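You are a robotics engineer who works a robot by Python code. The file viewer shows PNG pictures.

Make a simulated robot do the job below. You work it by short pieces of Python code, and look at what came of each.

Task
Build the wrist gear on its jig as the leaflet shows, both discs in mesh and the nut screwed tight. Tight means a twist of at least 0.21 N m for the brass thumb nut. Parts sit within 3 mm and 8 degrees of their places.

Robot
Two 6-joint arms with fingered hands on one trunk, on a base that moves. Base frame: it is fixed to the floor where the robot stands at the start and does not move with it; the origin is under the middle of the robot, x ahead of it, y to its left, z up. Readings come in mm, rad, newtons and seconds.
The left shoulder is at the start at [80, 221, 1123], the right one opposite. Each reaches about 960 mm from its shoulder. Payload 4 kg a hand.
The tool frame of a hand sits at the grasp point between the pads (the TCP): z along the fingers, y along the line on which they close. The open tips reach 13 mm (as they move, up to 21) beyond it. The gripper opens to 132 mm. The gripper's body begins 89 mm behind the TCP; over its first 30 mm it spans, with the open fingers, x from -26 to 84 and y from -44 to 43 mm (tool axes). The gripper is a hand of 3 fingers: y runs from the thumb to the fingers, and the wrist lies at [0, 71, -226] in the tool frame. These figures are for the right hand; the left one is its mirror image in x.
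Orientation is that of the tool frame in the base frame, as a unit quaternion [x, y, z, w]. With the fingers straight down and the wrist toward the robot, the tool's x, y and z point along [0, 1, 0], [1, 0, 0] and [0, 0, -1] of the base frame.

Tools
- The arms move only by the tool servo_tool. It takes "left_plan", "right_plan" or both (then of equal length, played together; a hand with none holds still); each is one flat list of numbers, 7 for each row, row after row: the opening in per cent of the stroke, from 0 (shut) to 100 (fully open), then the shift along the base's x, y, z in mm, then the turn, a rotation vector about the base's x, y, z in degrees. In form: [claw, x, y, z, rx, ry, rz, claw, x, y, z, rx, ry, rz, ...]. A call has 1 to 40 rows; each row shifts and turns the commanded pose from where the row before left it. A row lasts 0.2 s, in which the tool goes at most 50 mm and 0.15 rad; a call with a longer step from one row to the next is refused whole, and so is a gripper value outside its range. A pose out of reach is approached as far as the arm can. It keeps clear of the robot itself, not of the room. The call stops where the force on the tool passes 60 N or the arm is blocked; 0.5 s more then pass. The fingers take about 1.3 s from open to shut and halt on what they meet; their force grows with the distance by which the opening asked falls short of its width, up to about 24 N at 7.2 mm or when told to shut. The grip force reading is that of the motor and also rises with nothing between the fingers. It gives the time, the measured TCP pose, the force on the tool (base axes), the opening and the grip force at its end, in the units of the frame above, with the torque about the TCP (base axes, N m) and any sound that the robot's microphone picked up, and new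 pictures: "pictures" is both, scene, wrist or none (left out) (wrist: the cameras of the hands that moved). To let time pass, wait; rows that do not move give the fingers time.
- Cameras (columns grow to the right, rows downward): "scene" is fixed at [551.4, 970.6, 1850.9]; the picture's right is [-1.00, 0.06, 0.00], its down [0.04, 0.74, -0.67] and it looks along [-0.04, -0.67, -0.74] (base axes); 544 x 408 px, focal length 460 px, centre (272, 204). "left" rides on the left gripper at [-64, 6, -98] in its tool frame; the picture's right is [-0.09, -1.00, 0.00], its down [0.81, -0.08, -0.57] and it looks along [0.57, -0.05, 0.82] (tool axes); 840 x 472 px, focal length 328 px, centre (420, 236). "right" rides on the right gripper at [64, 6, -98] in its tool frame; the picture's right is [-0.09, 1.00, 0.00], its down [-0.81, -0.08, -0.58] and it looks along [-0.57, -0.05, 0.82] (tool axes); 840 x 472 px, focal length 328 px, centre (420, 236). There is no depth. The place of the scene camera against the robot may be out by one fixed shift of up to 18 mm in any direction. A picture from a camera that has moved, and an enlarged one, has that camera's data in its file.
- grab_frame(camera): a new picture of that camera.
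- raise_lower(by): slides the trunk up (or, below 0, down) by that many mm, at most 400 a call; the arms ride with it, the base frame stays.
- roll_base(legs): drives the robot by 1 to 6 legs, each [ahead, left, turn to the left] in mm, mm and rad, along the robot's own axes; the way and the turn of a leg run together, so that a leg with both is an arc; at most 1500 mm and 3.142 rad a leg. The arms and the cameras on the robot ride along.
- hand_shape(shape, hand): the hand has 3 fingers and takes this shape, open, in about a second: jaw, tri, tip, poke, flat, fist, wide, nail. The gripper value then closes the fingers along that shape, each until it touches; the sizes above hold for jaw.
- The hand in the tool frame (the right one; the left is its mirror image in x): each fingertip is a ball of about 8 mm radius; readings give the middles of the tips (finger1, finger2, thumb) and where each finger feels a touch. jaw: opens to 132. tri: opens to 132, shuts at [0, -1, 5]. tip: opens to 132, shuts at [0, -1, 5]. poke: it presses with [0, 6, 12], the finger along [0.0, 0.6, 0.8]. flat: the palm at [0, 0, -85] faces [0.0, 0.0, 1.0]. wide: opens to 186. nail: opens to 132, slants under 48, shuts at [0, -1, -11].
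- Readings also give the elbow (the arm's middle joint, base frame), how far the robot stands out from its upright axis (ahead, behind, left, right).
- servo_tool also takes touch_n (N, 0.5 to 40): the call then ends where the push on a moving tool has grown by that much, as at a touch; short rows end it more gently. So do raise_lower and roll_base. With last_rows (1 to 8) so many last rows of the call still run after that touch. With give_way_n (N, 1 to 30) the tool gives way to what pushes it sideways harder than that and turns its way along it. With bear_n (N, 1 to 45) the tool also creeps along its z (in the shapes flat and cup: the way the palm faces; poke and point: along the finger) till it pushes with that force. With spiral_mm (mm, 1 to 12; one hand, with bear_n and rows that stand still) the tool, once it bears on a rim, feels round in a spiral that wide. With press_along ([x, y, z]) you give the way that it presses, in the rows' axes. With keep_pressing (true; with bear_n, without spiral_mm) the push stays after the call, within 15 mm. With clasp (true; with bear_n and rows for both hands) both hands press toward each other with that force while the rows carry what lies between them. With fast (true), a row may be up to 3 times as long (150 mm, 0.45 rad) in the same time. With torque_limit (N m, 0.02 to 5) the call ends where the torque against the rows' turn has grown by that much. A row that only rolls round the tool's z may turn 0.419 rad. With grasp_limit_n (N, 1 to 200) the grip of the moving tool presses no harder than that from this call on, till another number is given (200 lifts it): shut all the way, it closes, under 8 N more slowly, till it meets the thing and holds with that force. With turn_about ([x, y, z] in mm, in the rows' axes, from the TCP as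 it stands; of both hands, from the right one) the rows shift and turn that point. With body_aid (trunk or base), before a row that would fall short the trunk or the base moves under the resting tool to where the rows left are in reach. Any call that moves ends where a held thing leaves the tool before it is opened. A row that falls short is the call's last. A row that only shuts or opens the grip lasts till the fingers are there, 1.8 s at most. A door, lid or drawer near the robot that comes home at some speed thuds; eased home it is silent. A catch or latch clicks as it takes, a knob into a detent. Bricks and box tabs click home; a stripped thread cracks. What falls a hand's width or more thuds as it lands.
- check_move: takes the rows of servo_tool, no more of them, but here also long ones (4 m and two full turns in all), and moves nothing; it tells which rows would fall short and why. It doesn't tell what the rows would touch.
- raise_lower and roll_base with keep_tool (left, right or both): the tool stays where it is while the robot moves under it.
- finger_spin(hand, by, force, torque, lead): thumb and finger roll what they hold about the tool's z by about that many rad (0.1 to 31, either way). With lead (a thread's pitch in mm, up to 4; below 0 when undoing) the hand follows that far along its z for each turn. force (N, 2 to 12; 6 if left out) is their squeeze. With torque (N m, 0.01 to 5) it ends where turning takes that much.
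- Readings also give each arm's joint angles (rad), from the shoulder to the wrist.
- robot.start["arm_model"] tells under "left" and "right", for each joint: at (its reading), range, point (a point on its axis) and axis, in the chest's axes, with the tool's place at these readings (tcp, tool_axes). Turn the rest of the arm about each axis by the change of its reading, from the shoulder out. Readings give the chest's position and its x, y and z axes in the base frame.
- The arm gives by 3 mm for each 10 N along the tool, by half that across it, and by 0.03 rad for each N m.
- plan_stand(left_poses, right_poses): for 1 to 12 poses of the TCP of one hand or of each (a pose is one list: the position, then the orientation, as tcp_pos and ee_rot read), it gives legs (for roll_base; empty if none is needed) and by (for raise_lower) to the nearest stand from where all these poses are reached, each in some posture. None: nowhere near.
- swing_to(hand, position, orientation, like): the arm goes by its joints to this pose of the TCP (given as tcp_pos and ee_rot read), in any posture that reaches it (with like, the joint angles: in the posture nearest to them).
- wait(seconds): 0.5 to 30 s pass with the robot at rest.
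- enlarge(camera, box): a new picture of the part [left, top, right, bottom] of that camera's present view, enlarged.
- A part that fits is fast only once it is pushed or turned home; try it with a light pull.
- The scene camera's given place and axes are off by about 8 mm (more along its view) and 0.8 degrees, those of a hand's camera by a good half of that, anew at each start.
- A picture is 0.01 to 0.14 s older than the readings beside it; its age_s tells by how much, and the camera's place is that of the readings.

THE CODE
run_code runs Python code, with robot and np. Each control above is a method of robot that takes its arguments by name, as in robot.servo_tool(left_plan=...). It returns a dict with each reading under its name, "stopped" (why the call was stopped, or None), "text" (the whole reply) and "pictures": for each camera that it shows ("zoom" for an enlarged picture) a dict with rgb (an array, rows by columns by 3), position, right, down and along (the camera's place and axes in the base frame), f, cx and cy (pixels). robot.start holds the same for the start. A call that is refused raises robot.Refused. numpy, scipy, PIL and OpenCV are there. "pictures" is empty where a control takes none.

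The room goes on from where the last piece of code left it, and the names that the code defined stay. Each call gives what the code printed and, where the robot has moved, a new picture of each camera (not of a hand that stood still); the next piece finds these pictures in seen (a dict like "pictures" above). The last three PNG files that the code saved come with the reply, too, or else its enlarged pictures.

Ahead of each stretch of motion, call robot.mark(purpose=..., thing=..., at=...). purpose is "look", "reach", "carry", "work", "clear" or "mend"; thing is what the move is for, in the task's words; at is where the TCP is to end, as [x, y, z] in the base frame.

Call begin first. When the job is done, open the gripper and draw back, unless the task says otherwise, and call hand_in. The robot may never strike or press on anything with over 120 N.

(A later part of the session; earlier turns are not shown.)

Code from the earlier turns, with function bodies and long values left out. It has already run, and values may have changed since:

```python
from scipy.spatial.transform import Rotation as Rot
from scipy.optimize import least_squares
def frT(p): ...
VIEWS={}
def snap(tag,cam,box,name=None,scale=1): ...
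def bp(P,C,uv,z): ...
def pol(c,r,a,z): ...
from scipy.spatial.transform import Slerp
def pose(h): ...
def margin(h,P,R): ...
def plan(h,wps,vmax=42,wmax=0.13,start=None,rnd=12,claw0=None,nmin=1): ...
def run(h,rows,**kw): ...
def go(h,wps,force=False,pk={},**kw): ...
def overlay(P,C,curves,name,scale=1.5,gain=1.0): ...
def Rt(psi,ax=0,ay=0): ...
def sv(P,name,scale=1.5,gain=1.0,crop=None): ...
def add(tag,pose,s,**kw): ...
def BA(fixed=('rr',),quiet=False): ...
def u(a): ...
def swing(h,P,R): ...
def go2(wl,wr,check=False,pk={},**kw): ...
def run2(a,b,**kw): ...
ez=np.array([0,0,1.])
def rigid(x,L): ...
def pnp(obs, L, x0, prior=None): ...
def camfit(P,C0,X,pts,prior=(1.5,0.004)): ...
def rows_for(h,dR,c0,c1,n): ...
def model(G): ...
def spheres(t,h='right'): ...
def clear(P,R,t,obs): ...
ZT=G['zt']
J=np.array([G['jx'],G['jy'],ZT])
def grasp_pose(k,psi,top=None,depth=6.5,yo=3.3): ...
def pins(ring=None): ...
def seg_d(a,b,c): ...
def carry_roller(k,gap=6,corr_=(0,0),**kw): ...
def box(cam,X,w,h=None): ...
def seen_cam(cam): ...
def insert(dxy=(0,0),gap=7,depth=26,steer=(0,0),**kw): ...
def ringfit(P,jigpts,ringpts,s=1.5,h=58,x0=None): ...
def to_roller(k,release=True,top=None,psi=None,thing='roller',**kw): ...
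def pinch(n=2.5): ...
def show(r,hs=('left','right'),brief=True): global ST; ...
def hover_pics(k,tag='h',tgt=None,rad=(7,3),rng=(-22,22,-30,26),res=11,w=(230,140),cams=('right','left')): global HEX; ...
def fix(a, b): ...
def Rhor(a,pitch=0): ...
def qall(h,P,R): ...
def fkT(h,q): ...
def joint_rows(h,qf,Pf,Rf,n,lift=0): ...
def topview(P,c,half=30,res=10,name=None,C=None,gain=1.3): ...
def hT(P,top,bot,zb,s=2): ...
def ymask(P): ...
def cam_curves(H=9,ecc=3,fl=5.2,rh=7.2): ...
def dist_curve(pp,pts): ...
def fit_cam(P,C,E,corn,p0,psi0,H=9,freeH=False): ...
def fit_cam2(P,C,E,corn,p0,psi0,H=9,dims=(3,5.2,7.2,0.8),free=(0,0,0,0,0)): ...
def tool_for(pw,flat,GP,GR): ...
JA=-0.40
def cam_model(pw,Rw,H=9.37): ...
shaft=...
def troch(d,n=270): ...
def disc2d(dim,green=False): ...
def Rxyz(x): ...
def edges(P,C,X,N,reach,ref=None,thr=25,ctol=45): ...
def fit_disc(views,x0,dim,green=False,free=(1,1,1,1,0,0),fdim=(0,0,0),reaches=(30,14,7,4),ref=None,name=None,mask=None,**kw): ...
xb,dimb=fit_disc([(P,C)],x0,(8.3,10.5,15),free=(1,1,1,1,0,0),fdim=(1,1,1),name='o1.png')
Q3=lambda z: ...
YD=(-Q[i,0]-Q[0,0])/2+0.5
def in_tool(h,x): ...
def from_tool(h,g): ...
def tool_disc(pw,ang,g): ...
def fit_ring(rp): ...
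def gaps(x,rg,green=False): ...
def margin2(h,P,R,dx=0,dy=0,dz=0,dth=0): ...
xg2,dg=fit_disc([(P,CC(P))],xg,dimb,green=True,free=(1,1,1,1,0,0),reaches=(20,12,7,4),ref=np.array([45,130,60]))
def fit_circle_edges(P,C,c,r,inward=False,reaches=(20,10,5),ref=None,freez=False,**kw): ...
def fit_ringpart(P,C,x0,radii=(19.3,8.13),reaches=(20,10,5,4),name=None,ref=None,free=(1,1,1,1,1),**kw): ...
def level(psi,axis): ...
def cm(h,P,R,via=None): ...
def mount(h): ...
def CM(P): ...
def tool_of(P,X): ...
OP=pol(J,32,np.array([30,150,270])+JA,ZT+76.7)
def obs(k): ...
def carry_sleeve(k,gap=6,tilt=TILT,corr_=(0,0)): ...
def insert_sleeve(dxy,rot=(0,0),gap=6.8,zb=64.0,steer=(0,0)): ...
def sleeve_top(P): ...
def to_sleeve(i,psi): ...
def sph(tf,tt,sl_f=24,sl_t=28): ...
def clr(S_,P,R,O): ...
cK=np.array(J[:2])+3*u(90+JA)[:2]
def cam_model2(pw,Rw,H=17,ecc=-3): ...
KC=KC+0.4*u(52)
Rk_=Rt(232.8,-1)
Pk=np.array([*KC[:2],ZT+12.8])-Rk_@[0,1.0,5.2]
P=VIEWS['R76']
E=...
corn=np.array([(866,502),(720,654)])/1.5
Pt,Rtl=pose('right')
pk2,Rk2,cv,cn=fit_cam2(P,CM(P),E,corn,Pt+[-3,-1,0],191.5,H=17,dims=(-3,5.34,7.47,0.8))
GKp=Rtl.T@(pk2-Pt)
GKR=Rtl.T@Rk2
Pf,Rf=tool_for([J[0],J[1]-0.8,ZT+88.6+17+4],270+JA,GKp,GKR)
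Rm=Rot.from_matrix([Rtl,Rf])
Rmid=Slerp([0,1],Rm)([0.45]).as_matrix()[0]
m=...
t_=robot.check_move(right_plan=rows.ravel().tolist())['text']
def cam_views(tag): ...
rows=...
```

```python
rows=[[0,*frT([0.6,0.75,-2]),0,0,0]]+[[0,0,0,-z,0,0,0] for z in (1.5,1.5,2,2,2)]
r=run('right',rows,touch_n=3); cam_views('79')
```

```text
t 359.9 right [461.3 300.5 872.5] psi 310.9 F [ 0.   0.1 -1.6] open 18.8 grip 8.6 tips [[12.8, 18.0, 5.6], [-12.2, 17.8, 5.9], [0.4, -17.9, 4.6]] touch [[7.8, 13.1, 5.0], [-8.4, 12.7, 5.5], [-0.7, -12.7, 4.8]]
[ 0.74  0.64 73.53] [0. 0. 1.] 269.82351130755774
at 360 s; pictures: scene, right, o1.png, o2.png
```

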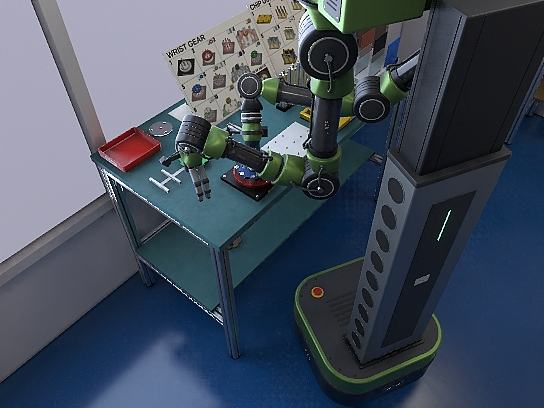

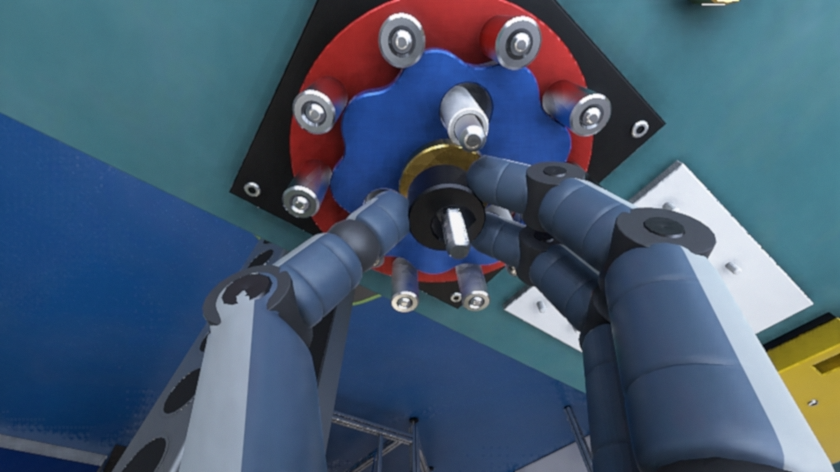

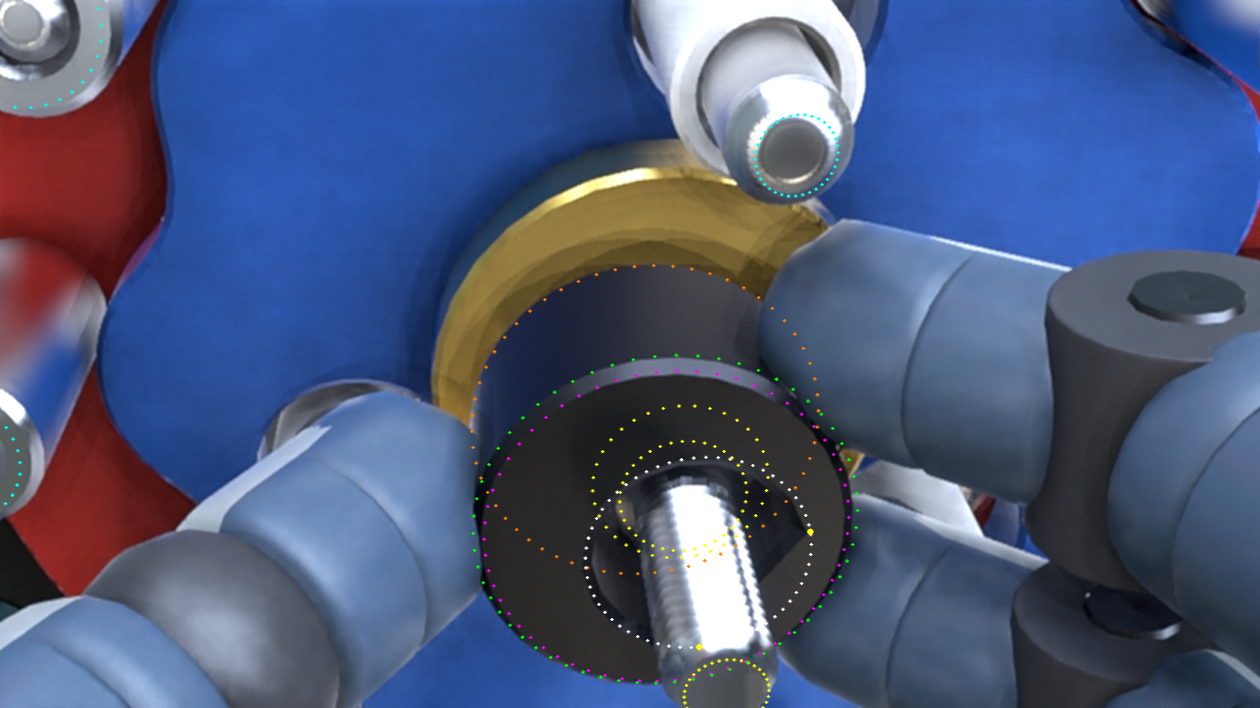

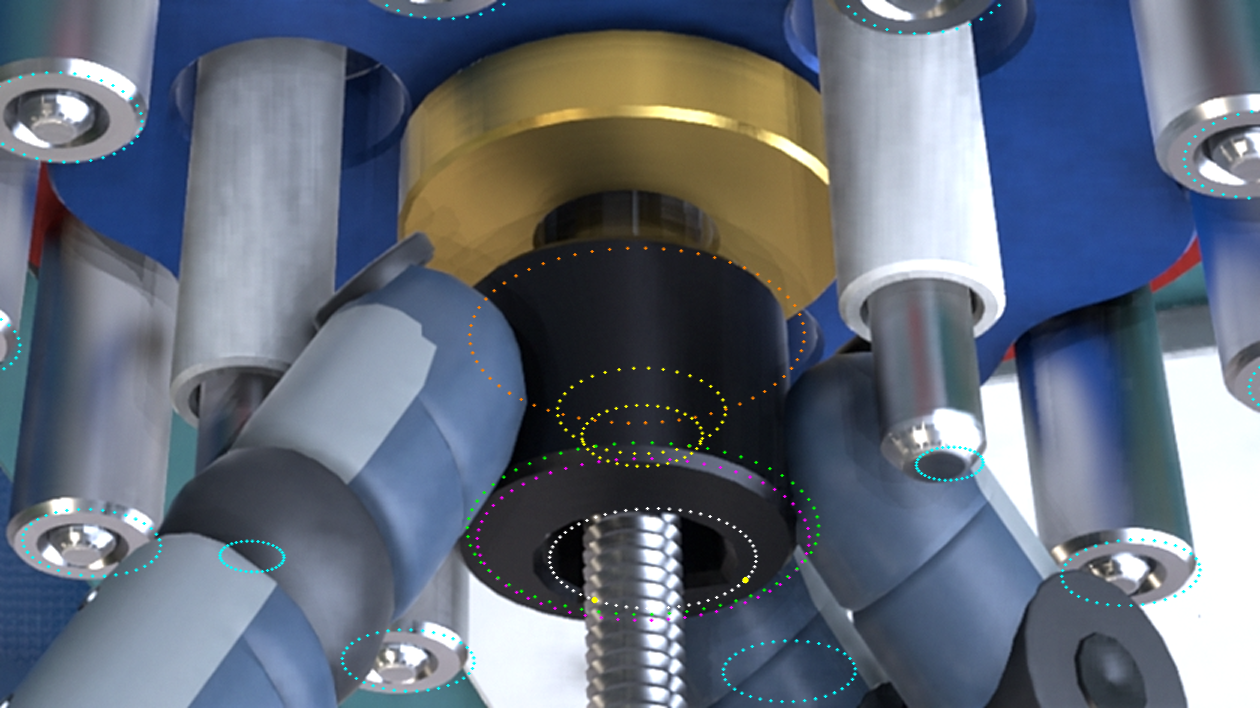

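```python
p,R=pose('right'); robot.mark(purpose='clear',thing='black cam',at=frT(p+40*ez).tolist())
r=run('right',[[19,0,0,0,0,0,0],[19,0,0,4,0,0,0],[19,0,0,8,0,0,0]],pictures='none')
pw=np.array([J[0],J[1],ZT+64.2]); Rw=Rot.from_euler('z',270+JA-90,degrees=True).as_matrix()
P=snap('R80','right',[310,110,570,256]); overlay(P,CM(P),shaft+cam_model2(pw,Rw),'o1.png',gain=1.3)
P=snap('L80','left',box('left',np.array([J[0],J[1],ZT+56]),130)); overlay(P,CM(P),shaft+cam_model2(pw,Rw),'o2.png',gain=1.3)
```

```text
t 361.4 right [461.3 300.8 883.4] psi 310.8 F [0.3 0.6 0. ] open 24.7 grip 0.1
at 361 s; pictures: scene, right, o1.png, o2.png
```

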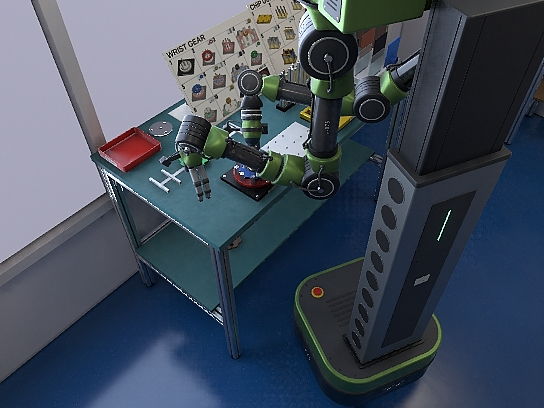

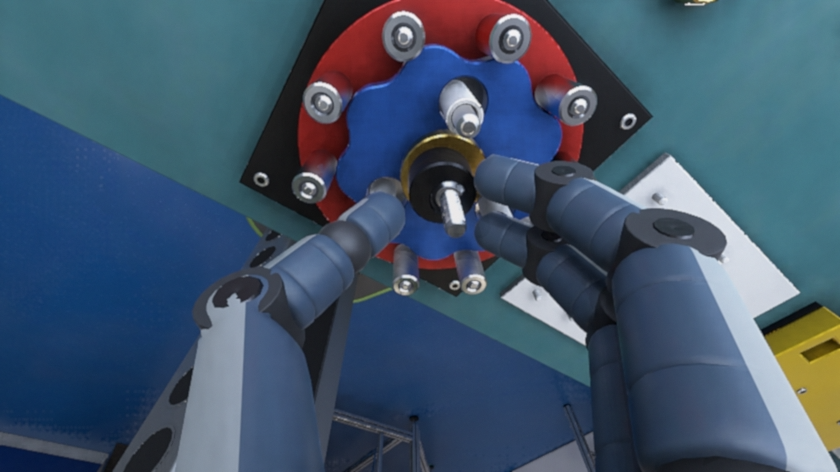

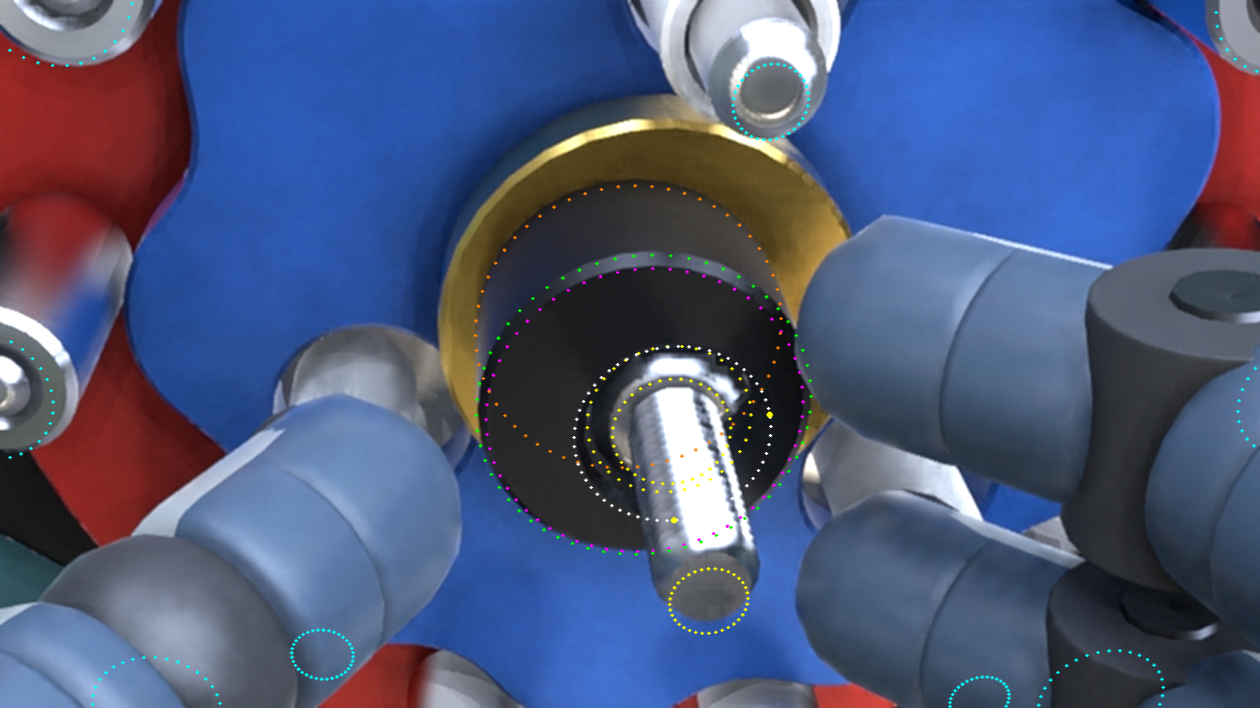

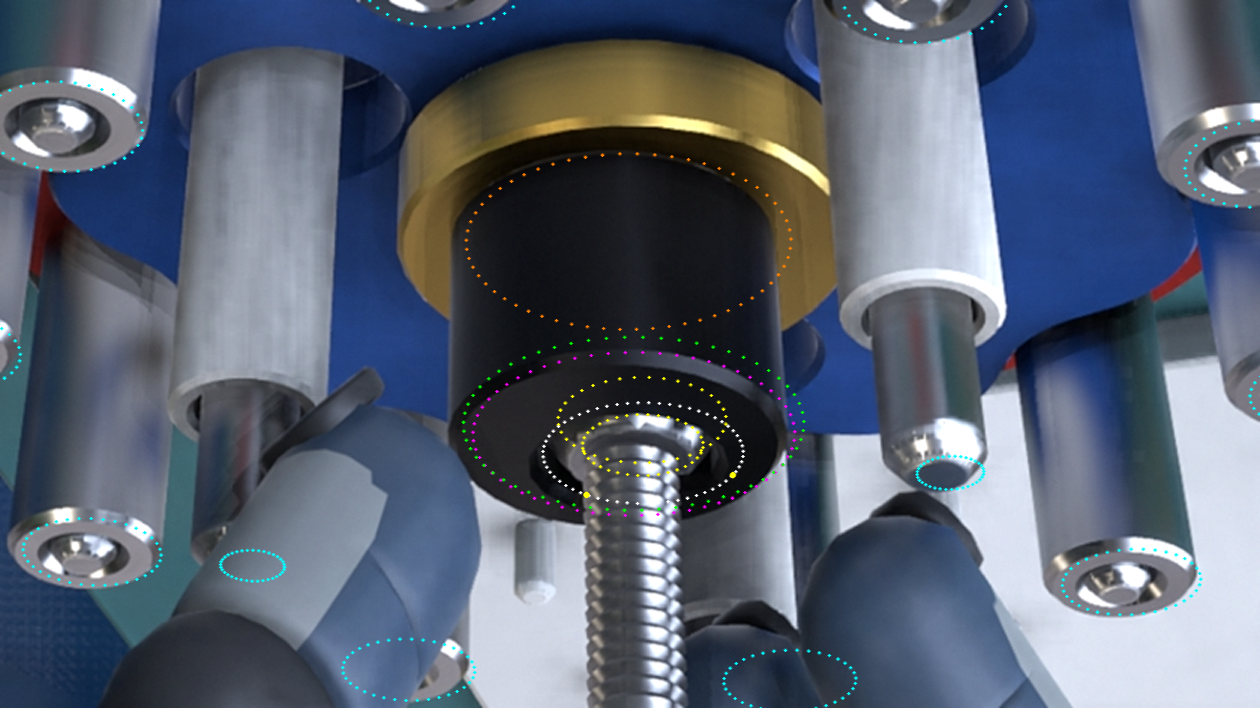

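```python
xg=xg2; psg=xg[3]+80; Rg=Rt(psg,-0.4); Pgh=np.array([*(xg[:2]+YD*u(psg)[:2]),ZT+17.5+28])
print([round(float(margin('left',Pgh+[0,0,z],Rg)[1]),2) for z in (-25,0,20,50)])
p,R=pose('right'); Pr_=np.array([572,135,ZT+112]); pl,Rl=pose('left')
wr=[(np.array([*p[:2],ZT+110]),None,19,14),(np.array([p[0]+20,p[1]-28,ZT+116]),Rt(296),20,28),(Pr_,Rt(222),28,30)]
wl=[(np.array([600,450,ZT+96]),Rt(122),86,30),(Pgh+[-6,6,26],Rt(psg+4),86,22),(Pgh,Rg,86,12)]
t_=go2(wl,wr,check=True)['text']; print(t_[:200]); assert t_.startswith('every')
robot.mark(purpose='reach',thing='green disc',at=frT(Pgh-[0,0,25]).tolist())
r=go2(wl,wr); print(r['left_fingertips'])
P=snap('L81','left',[130,20,710,346]); xg,_=fit_disc([(P,CM(P))],xg,dimb,green=True,free=(1,1,1,1,0,0),reaches=(12,6,4),name='o1.png',ref=np.array([45,130,60]))
P=snap('R81','right',box('right',np.array([J[0],J[1],ZT+55]),200)); overlay(P,CM(P),shaft+cam_model2(pw+[0,0,0.8],Rw,17.8)[:3],'o2.png',gain=1.2)
```

```text
[0.12, 0.07, 0.02, -0.04]
margins 0.03884539310158153 0.15502014152930754 15
every row is in reach
left fingertips at the last pose, as now bent (base frame): [[796.0, -165.0, 840.0], [780.0, -147.0, 840.0], [691.0, -242.0, 840.0]]
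right fingertips at the last pose, as now ben
margins 0.03884539310158153 0.15502014152930754 15
t 365.0 left [672.8 365.4 843.6] psi 84.7 F [ 0.1 -0.9 -0.1] open 113.9 grip 0.0
t 365.0 right [571.1 133.7 912.8] psi 222.2 F [0.1 0.8 0.8] open 34.5 grip 0.1
[[-12.1, 64.0, 5.4], [11.6, 64.2, 5.2], [-0.6, -65.5, 3.7]]
disc [671.89 363.66] z 16.73 ang 4.57 tilt [0. 0.] dim [ 8.23 10.71 15.01] n 407 med res 0.31
at 365 s; pictures: scene, right, left, o1.png, o2.png
```

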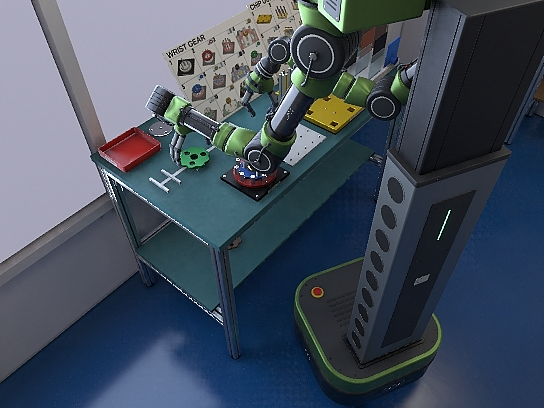

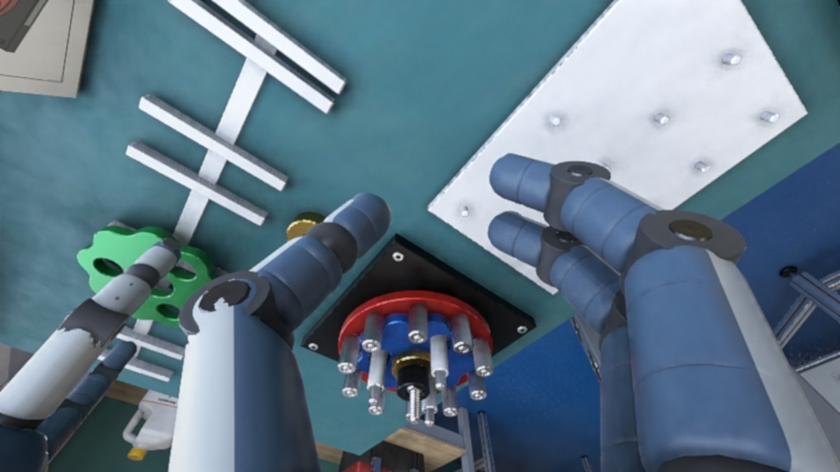

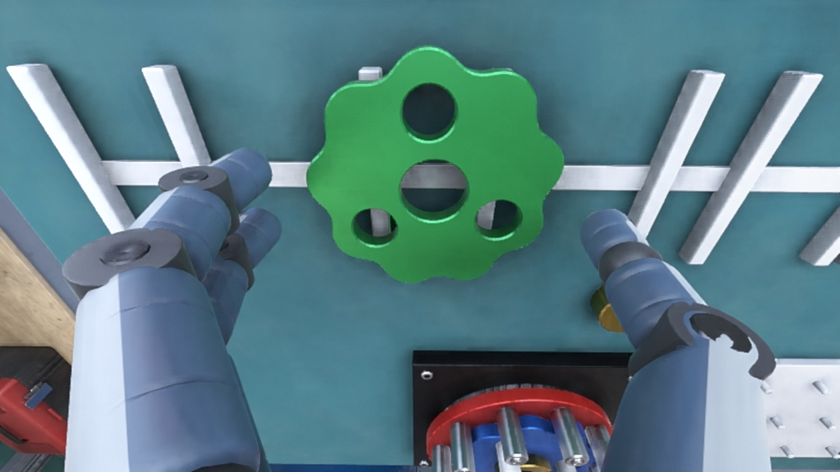

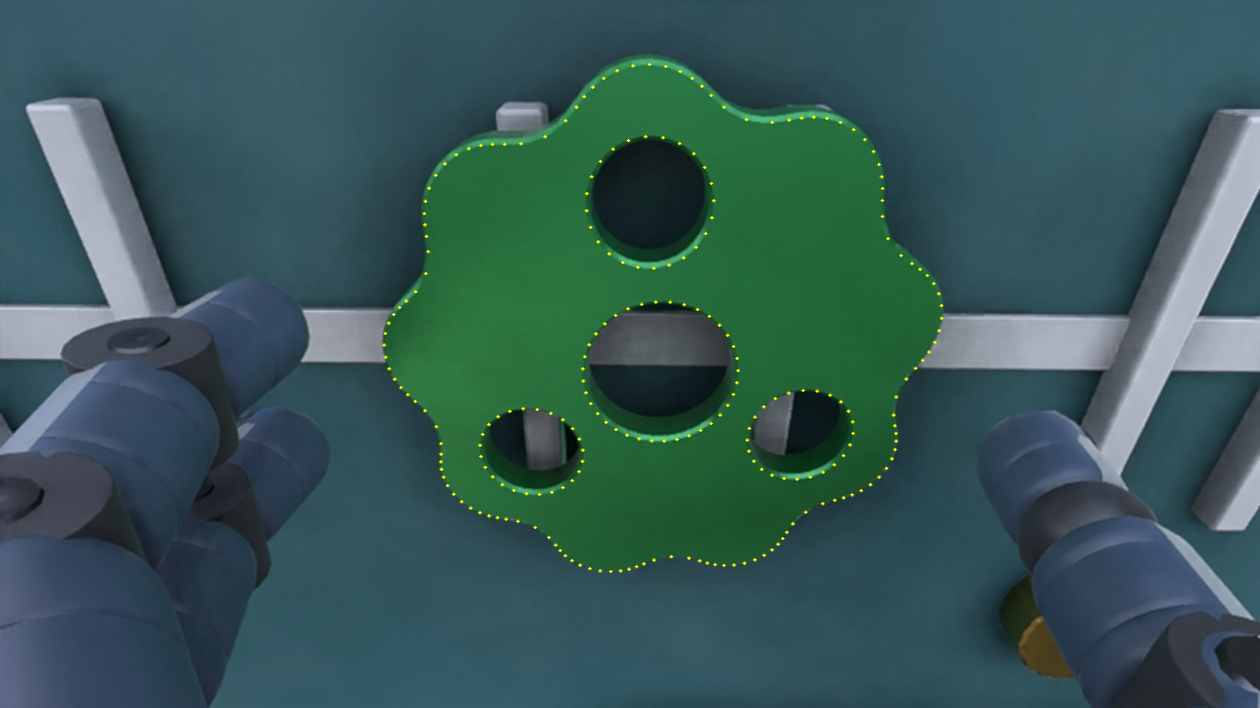

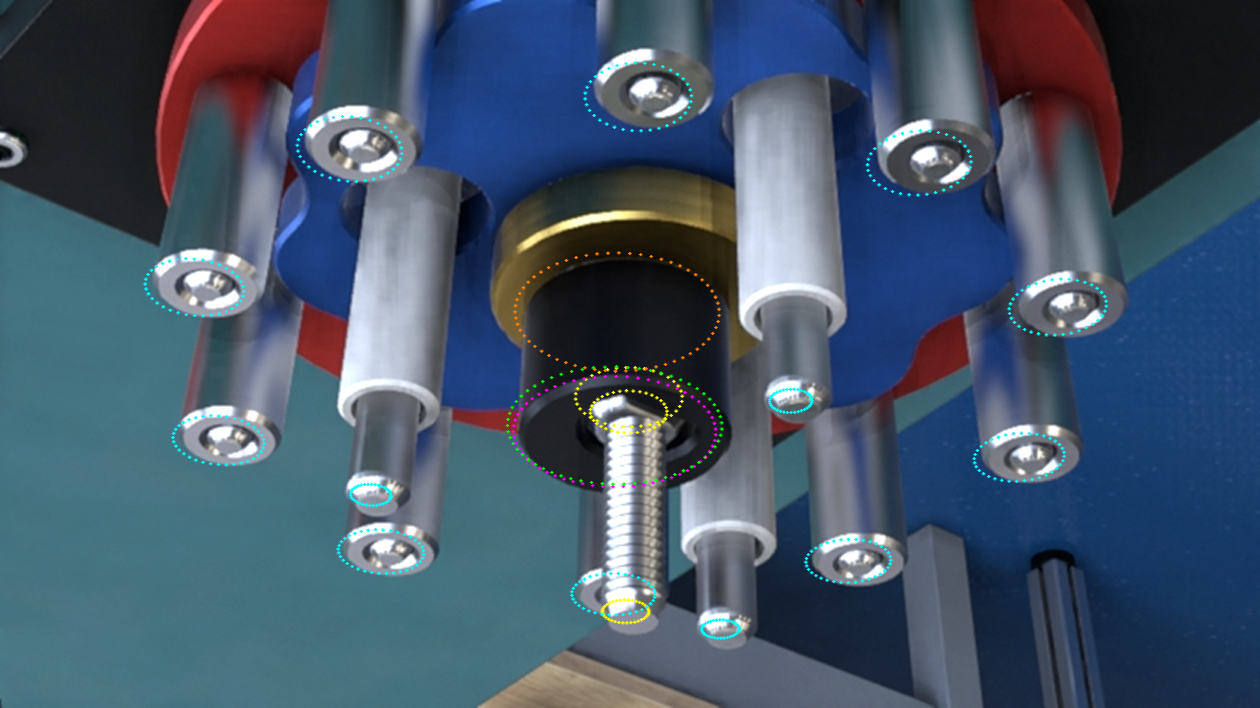

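```python
Pg=np.array([*(xg[:2]+1.3*u(psg)[:2]),ZT+19.0]); Rg=Rt(psg,-0.6)
r=go('left',[(Pg+[0,0,10],Rg,84,11),(Pg,Rg,83,6)],pictures='none'); print(pose('left')[0]-Pg)
r=run('left',[[55,0,0,0,0,0,0]],grasp_limit_n=12,pictures='none')
GREF=np.array([45,130,60])
P=snap('L82','left',[110,30,730,378]); x,_=fit_disc([(P,CM(P))],xg,dimb,green=True,free=(1,1,1,1,1,1),reaches=(12,6,4),ref=GREF); GG=in_tool('left',x); print(GG[0])
robot.mark(purpose='carry',thing='green disc',at=frT([J[0],J[1],ZT+72]).tolist())
r=run('left',[[55,0,0,z,0,0,0] for z in (3,6,9)])
P=snap('L83','left',[110,30,730,378]); x,_=fit_disc([(P,CM(P))],from_tool('left',GG),dimb,green=True,free=(1,1,1,1,1,1),reaches=(12,6,4),ref=GREF,name='o1.png'); GG=in_tool('left',x); print(GG[0],GG[1].round(3))
```

```text
t 366.4 left [672.6 363.9 819.3] psi 84.8 F [-0.2  0.6  0.8] open 110.8 grip 0.1
[ 0.64 -1.04  0.93]
t 367.7 left [672.6 363.8 818.8] psi 84.8 F [-0.6  0.  -0.4] open 91.5 grip 11.7 tips [[-12.0, 54.9, 4.8], [11.9, 53.5, 5.3], [-0.2, -54.7, 4.0]] touch [[-8.7, 49.7, 5.1], [8.1, 49.5, 5.2], [0.2, -48.4, 3.8]]
disc [672.83 362.88] z 17.32 ang 4.49 tilt [-0.52  0.13] dim [ 8.23 10.71 15.01] n 199 med res 0.46
[-0.27 -0.91  2.09]
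t 368.8 left [672.6 364.7 836.5] psi 84.8 F [ 0.6 -0.4 -2.6] open 91.6 grip 11.9 tips [[-12.0, 54.9, 4.8], [11.9, 53.5, 5.3], [0.0, -54.1, 4.3]] touch [[-8.8, 50.7, 5.1], [8.2, 49.5, 5.1], [0.2, -48.2, 4.7]]
disc [672.87 363.98] z 34.89 ang 4.42 tilt [ 0.05 -0.27] dim [ 8.23 10.71 15.01] n 278 med res 0.56
[-0.33 -0.73  2.23] [[-0.99  0.17  0.01]
 [ 0.17  0.99  0.01]
 [-0.    0.01 -1.  ]]
at 369 s; pictures: scene, left, o1.png
```

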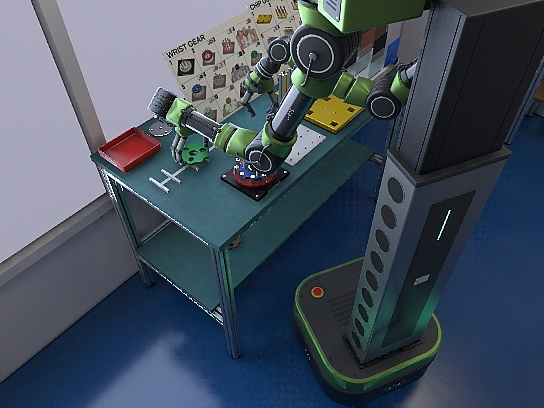

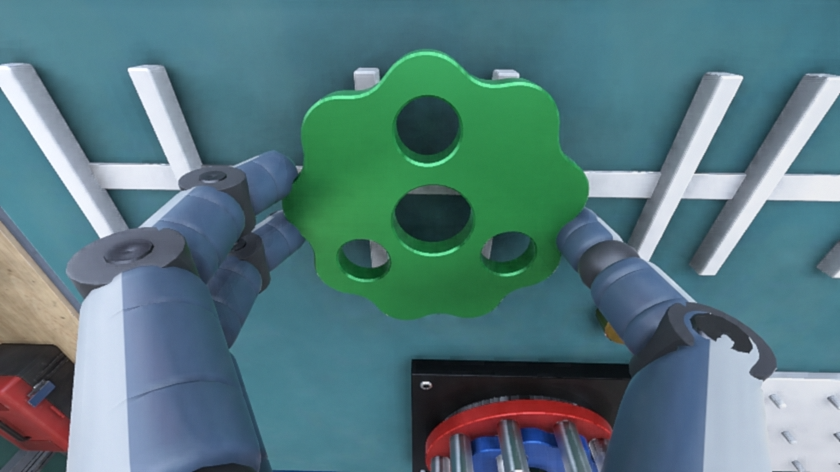

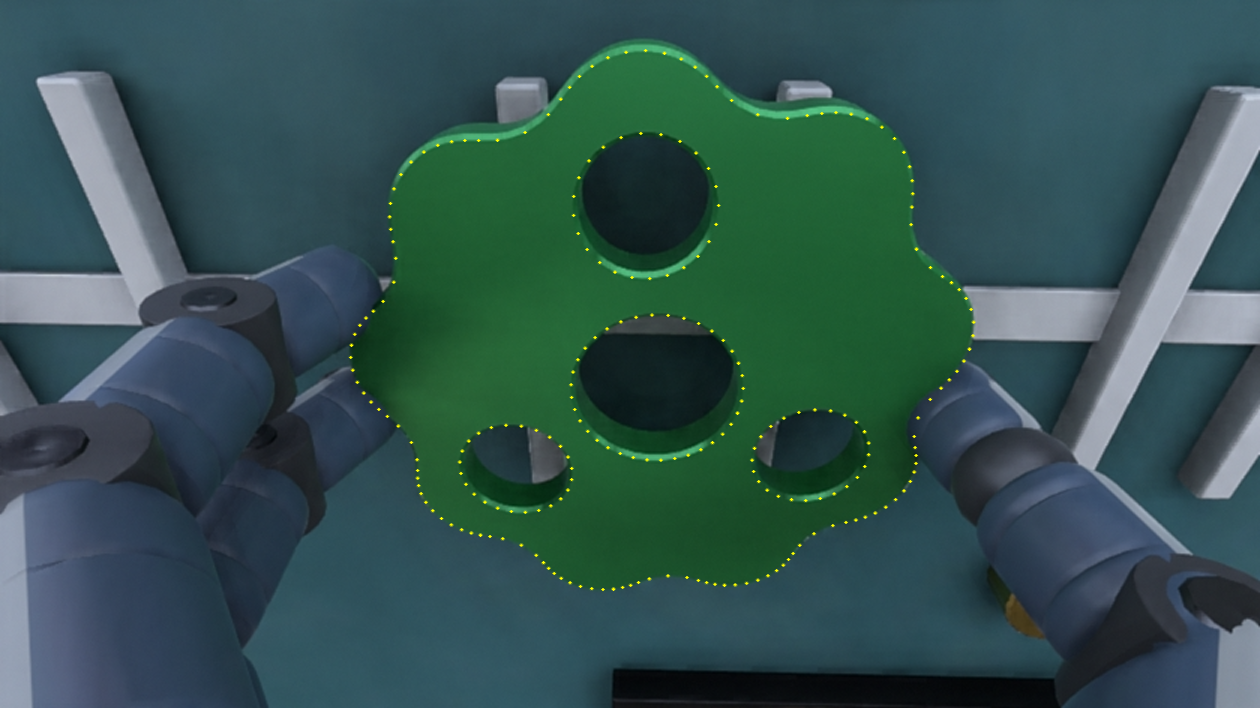

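```python
GREF=np.array([36,105,55])
Ph,Rh=tool_disc([*cK,ZT+80+9],28.6,GG); p,R=pose('left')
rows,m=plan('left',[(p+[-25,-8,42],Rt(93),55,22),(np.array([590,335,ZT+110]),Rt(103),55,32),(np.array([*Ph[:2],ZT+115]),Rh,55,32),(Ph,Rh,55,10)]); t_=robot.check_move(left_plan=rows.ravel().tolist())['text']; print(m,t_[:200]); assert m>0.02 and t_.startswith('every')
r=run('left',rows)
def green_views(tag):
    P=snap('L'+tag,'left',[190,0,690,281]); x,_=fit_disc([(P,CM(P))],from_tool('left',GG),dimb,green=True,free=(1,1,1,1,1,1),reaches=(10,6,4),ref=GREF); print(x[:2]-cK,in_tool('left',x)[0])
    Q,_=disc2d(dimb,True); t=np.arange(0,360,8); ex=[np.r_[pol(cK,13.2,t,ZT+65),np.concatenate([pol(o,6,t[::2],ZT+64) for o in OP])]]
    overlay(P,CM(P),[(Q@Rxyz(x).T+x[:3])[::2]]+shaft+ex,'o1.png',gain=1.2)
    P=snap('R'+tag,'right',box('right',np.array([J[0],J[1],ZT+68]),200)); overlay(P,CM(P),[(Q@Rxyz(x).T+x[:3])[::2]]+shaft+ex,'o2.png',gain=1.2); return x
x=green_views('84')
```

```text
0.061283374264355706 every row is in reach
left fingertips at the last pose, as now bent (base frame): [[575.0, -56.0, 887.0], [552.0, -47.0, 887.0], [518.0, -151.0, 886.0]]
t 371.8 left [462.3 298.6 891.2] psi 108.9 F [ 0.2 -0.1 -2.3] open 91.5 grip 12.4 tips [[-12.0, 54.9, 4.8], [11.9, 53.5, 5.3], [0.0, -54.1, 4.3]] touch [[-8.3, 49.8, 4.9], [8.1, 50.2, 5.4], [0.4, -48.5, 4.0]]
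disc [462.83 298.12] z 89.49 ang 28.41 tilt [ 0.17 -0.1 ] dim [ 8.23 10.71 15.01] n 322 med res 0.51
[-0.02  0.37] [-0.3  -0.63  2.33]
at 372 s; pictures: scene, left, o1.png, o2.png
```

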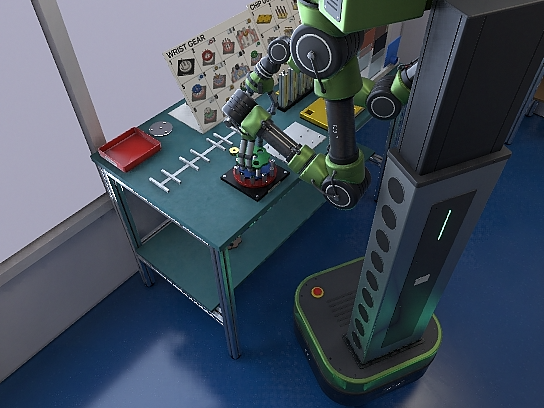

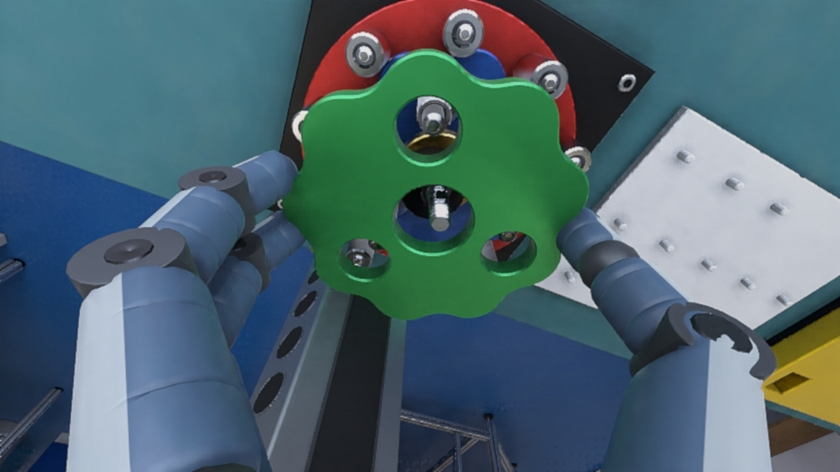

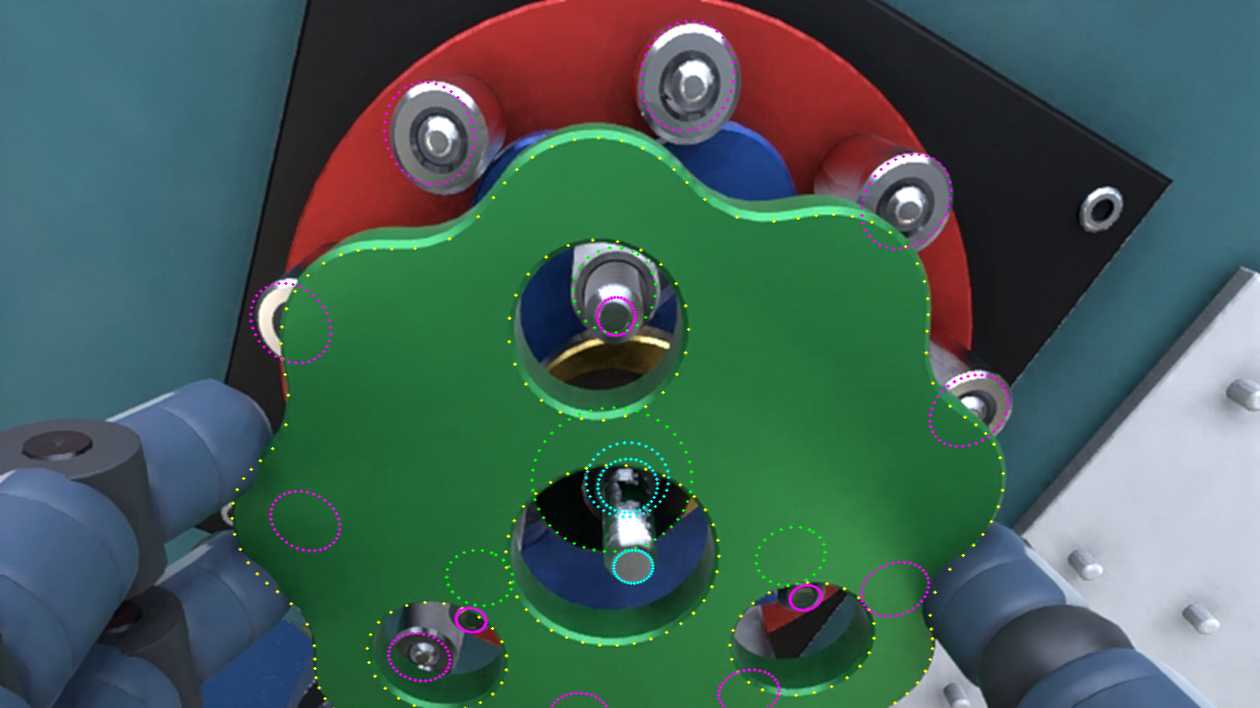

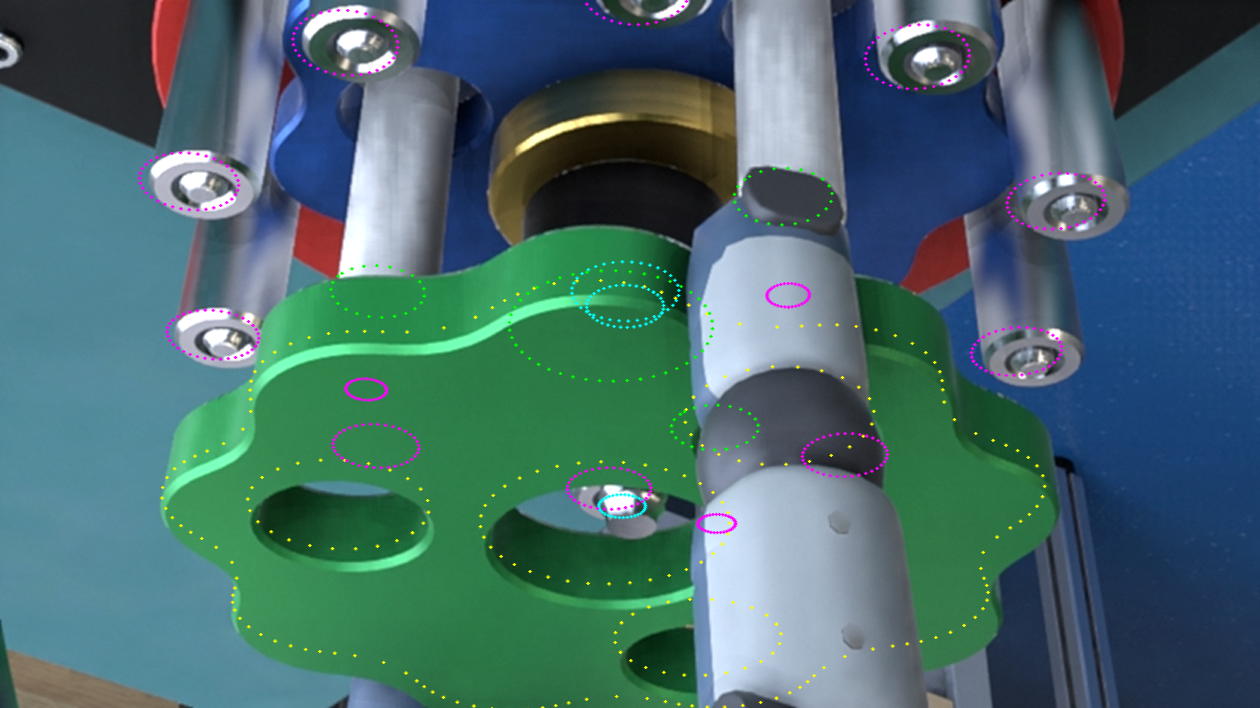

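```python
P=VIEWS['L84']; C=CM(P); rg=fit_ring(bp(P,C,np.array([(692,86),(437,140),(908,207),(423,654)])/1.5,ZT+58))
print(bp(P,C,np.array([(615,316),(471,620),(805,597)])/1.5,ZT+76.7)-OP, bp(P,C,np.array([(633,567)])/1.5,ZT+88.6)-J)
print(gaps(x,rg,True))
s=least_squares(lambda v:gaps(np.r_[x[:2]+v[:2],x[2],x[3]+v[2]],rg,True)-0.5,[0,0,0]); print(s.x)
s=least_squares(lambda v:gaps(np.r_[cK,x[2],x[3]+v[0]],rg,True)-0.5,[0]); print(s.x,s.fun+0.5)
r=run('left',[[55,*frT([0,-0.3,-3]),0,0,float(np.clip(s.x[0],-0.6,0.6))],[55,0,0,-4,0,0,0],[55,0,0,-4,0,0,0],[55,0,0,-2,0,0,0]],touch_n=3); x=green_views('85')
```

```text
ring [-0.04  0.42 -1.18] [ 0.6  0.1  0.3  0.3  0.2 -0.3 -1.2 -0.1]
[[0.   0.18 0.  ]
 [0.04 0.03 0.  ]
 [0.11 0.19 0.  ]] [[-0.02  0.03 88.6 ]]
[0.32 0.35 0.52 0.68 0.67 0.61 0.53 0.46 0.39 0.34]
[-0.22  0.04 -0.09]
[0.43] [0.41 0.68 0.92 0.69 0.42 0.23 0.12 0.08 0.11 0.22]
t 373.0 left [462.2 299.2 878.9] psi 109.3 F [-0.3  0.2 -0.4] open 91.5 grip 11.7 tips [[-12.0, 54.9, 4.8], [11.9, 53.5, 5.3], [0.0, -54.1, 4.3]] touch [[-9.4, 50.4, 4.9], [8.4, 50.7, 5.6], [-0.9, -47.9, 4.3]]
disc [462.85 298.73] z 77.43 ang 28.92 tilt [ 0.37 -0.56] dim [ 8.23 10.71 15.01] n 331 med res 0.78
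[-0.    0.99] [-0.45 -0.64  2.09]
at 373 s; pictures: scene, left, o1.png, o2.png
```

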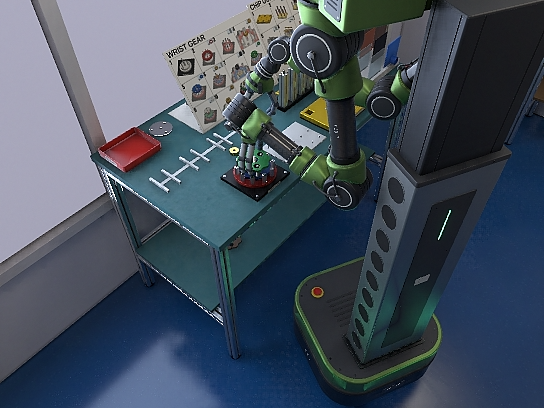

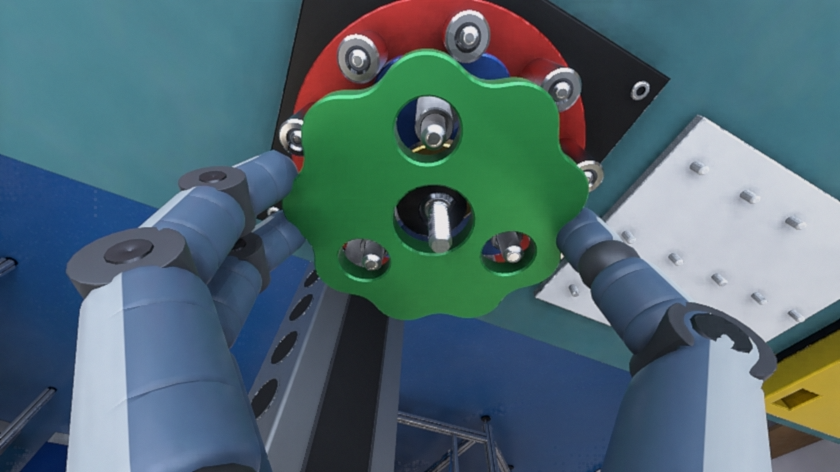

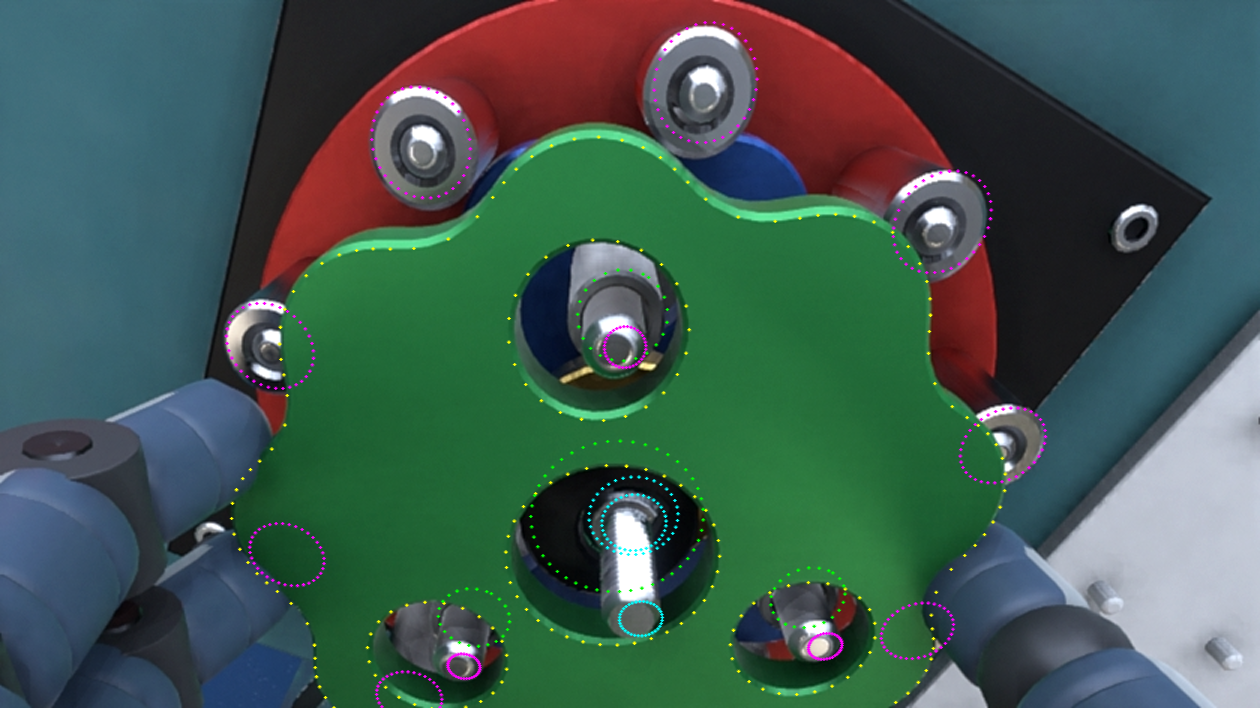

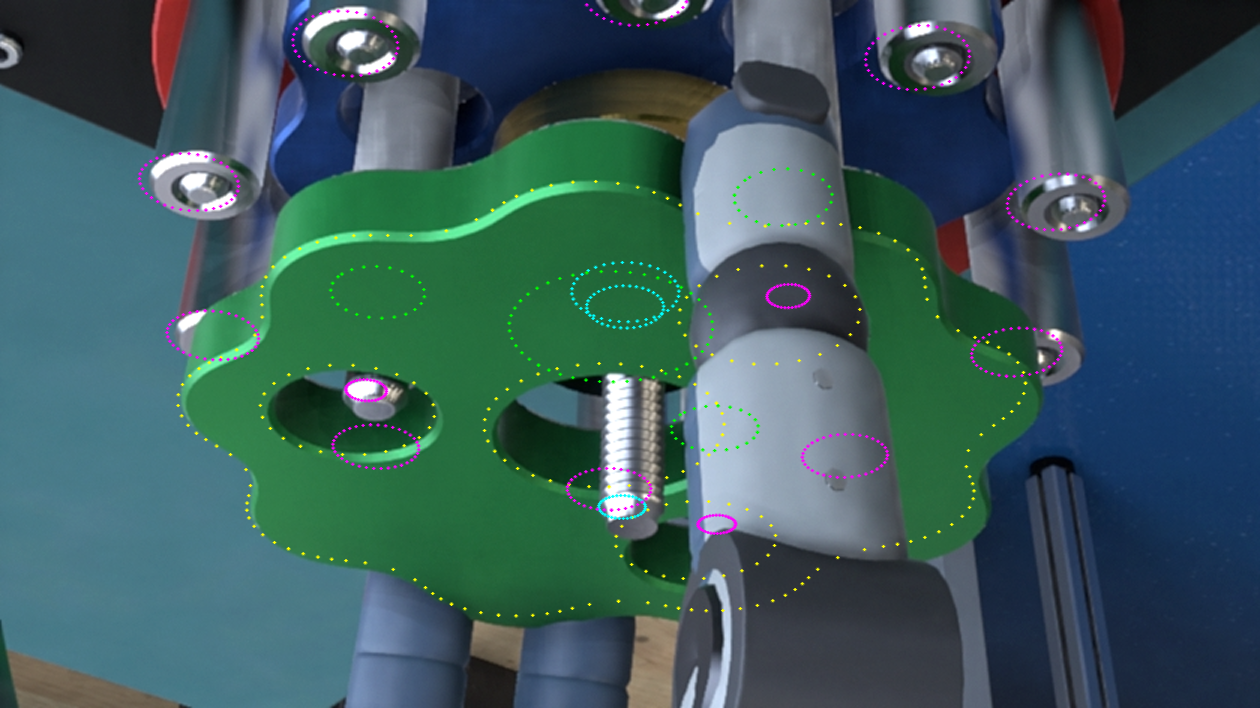

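```python
r=run('left',[[55,*frT([-0.2,-0.2,-2]),0,0,-0.3]]+[[55,0,0,-z,0,0,0] for z in (1.5,1.5,1.5,1.5)],touch_n=3.5); x=green_views('86')
```

```text
t 374.4 left [462.9 299.1 870.8] psi 109.3 F [0.6 0.3 0.6] open 91.6 grip 12.3 tips [[-12.0, 54.9, 4.8], [11.9, 53.5, 5.3], [0.0, -54.1, 4.3]] touch [[-9.3, 49.5, 5.2], [8.6, 52.1, 7.5], [0.5, -47.9, 3.6]]
disc [463.42 298.76] z 69.07 ang 28.94 tilt [0.01 0.2 ] dim [ 8.23 10.71 15.01] n 344 med res 0.64
[0.57 1.02] [-0.33 -0.55  2.35]
at 374 s; pictures: scene, left, o1.png, o2.png
```

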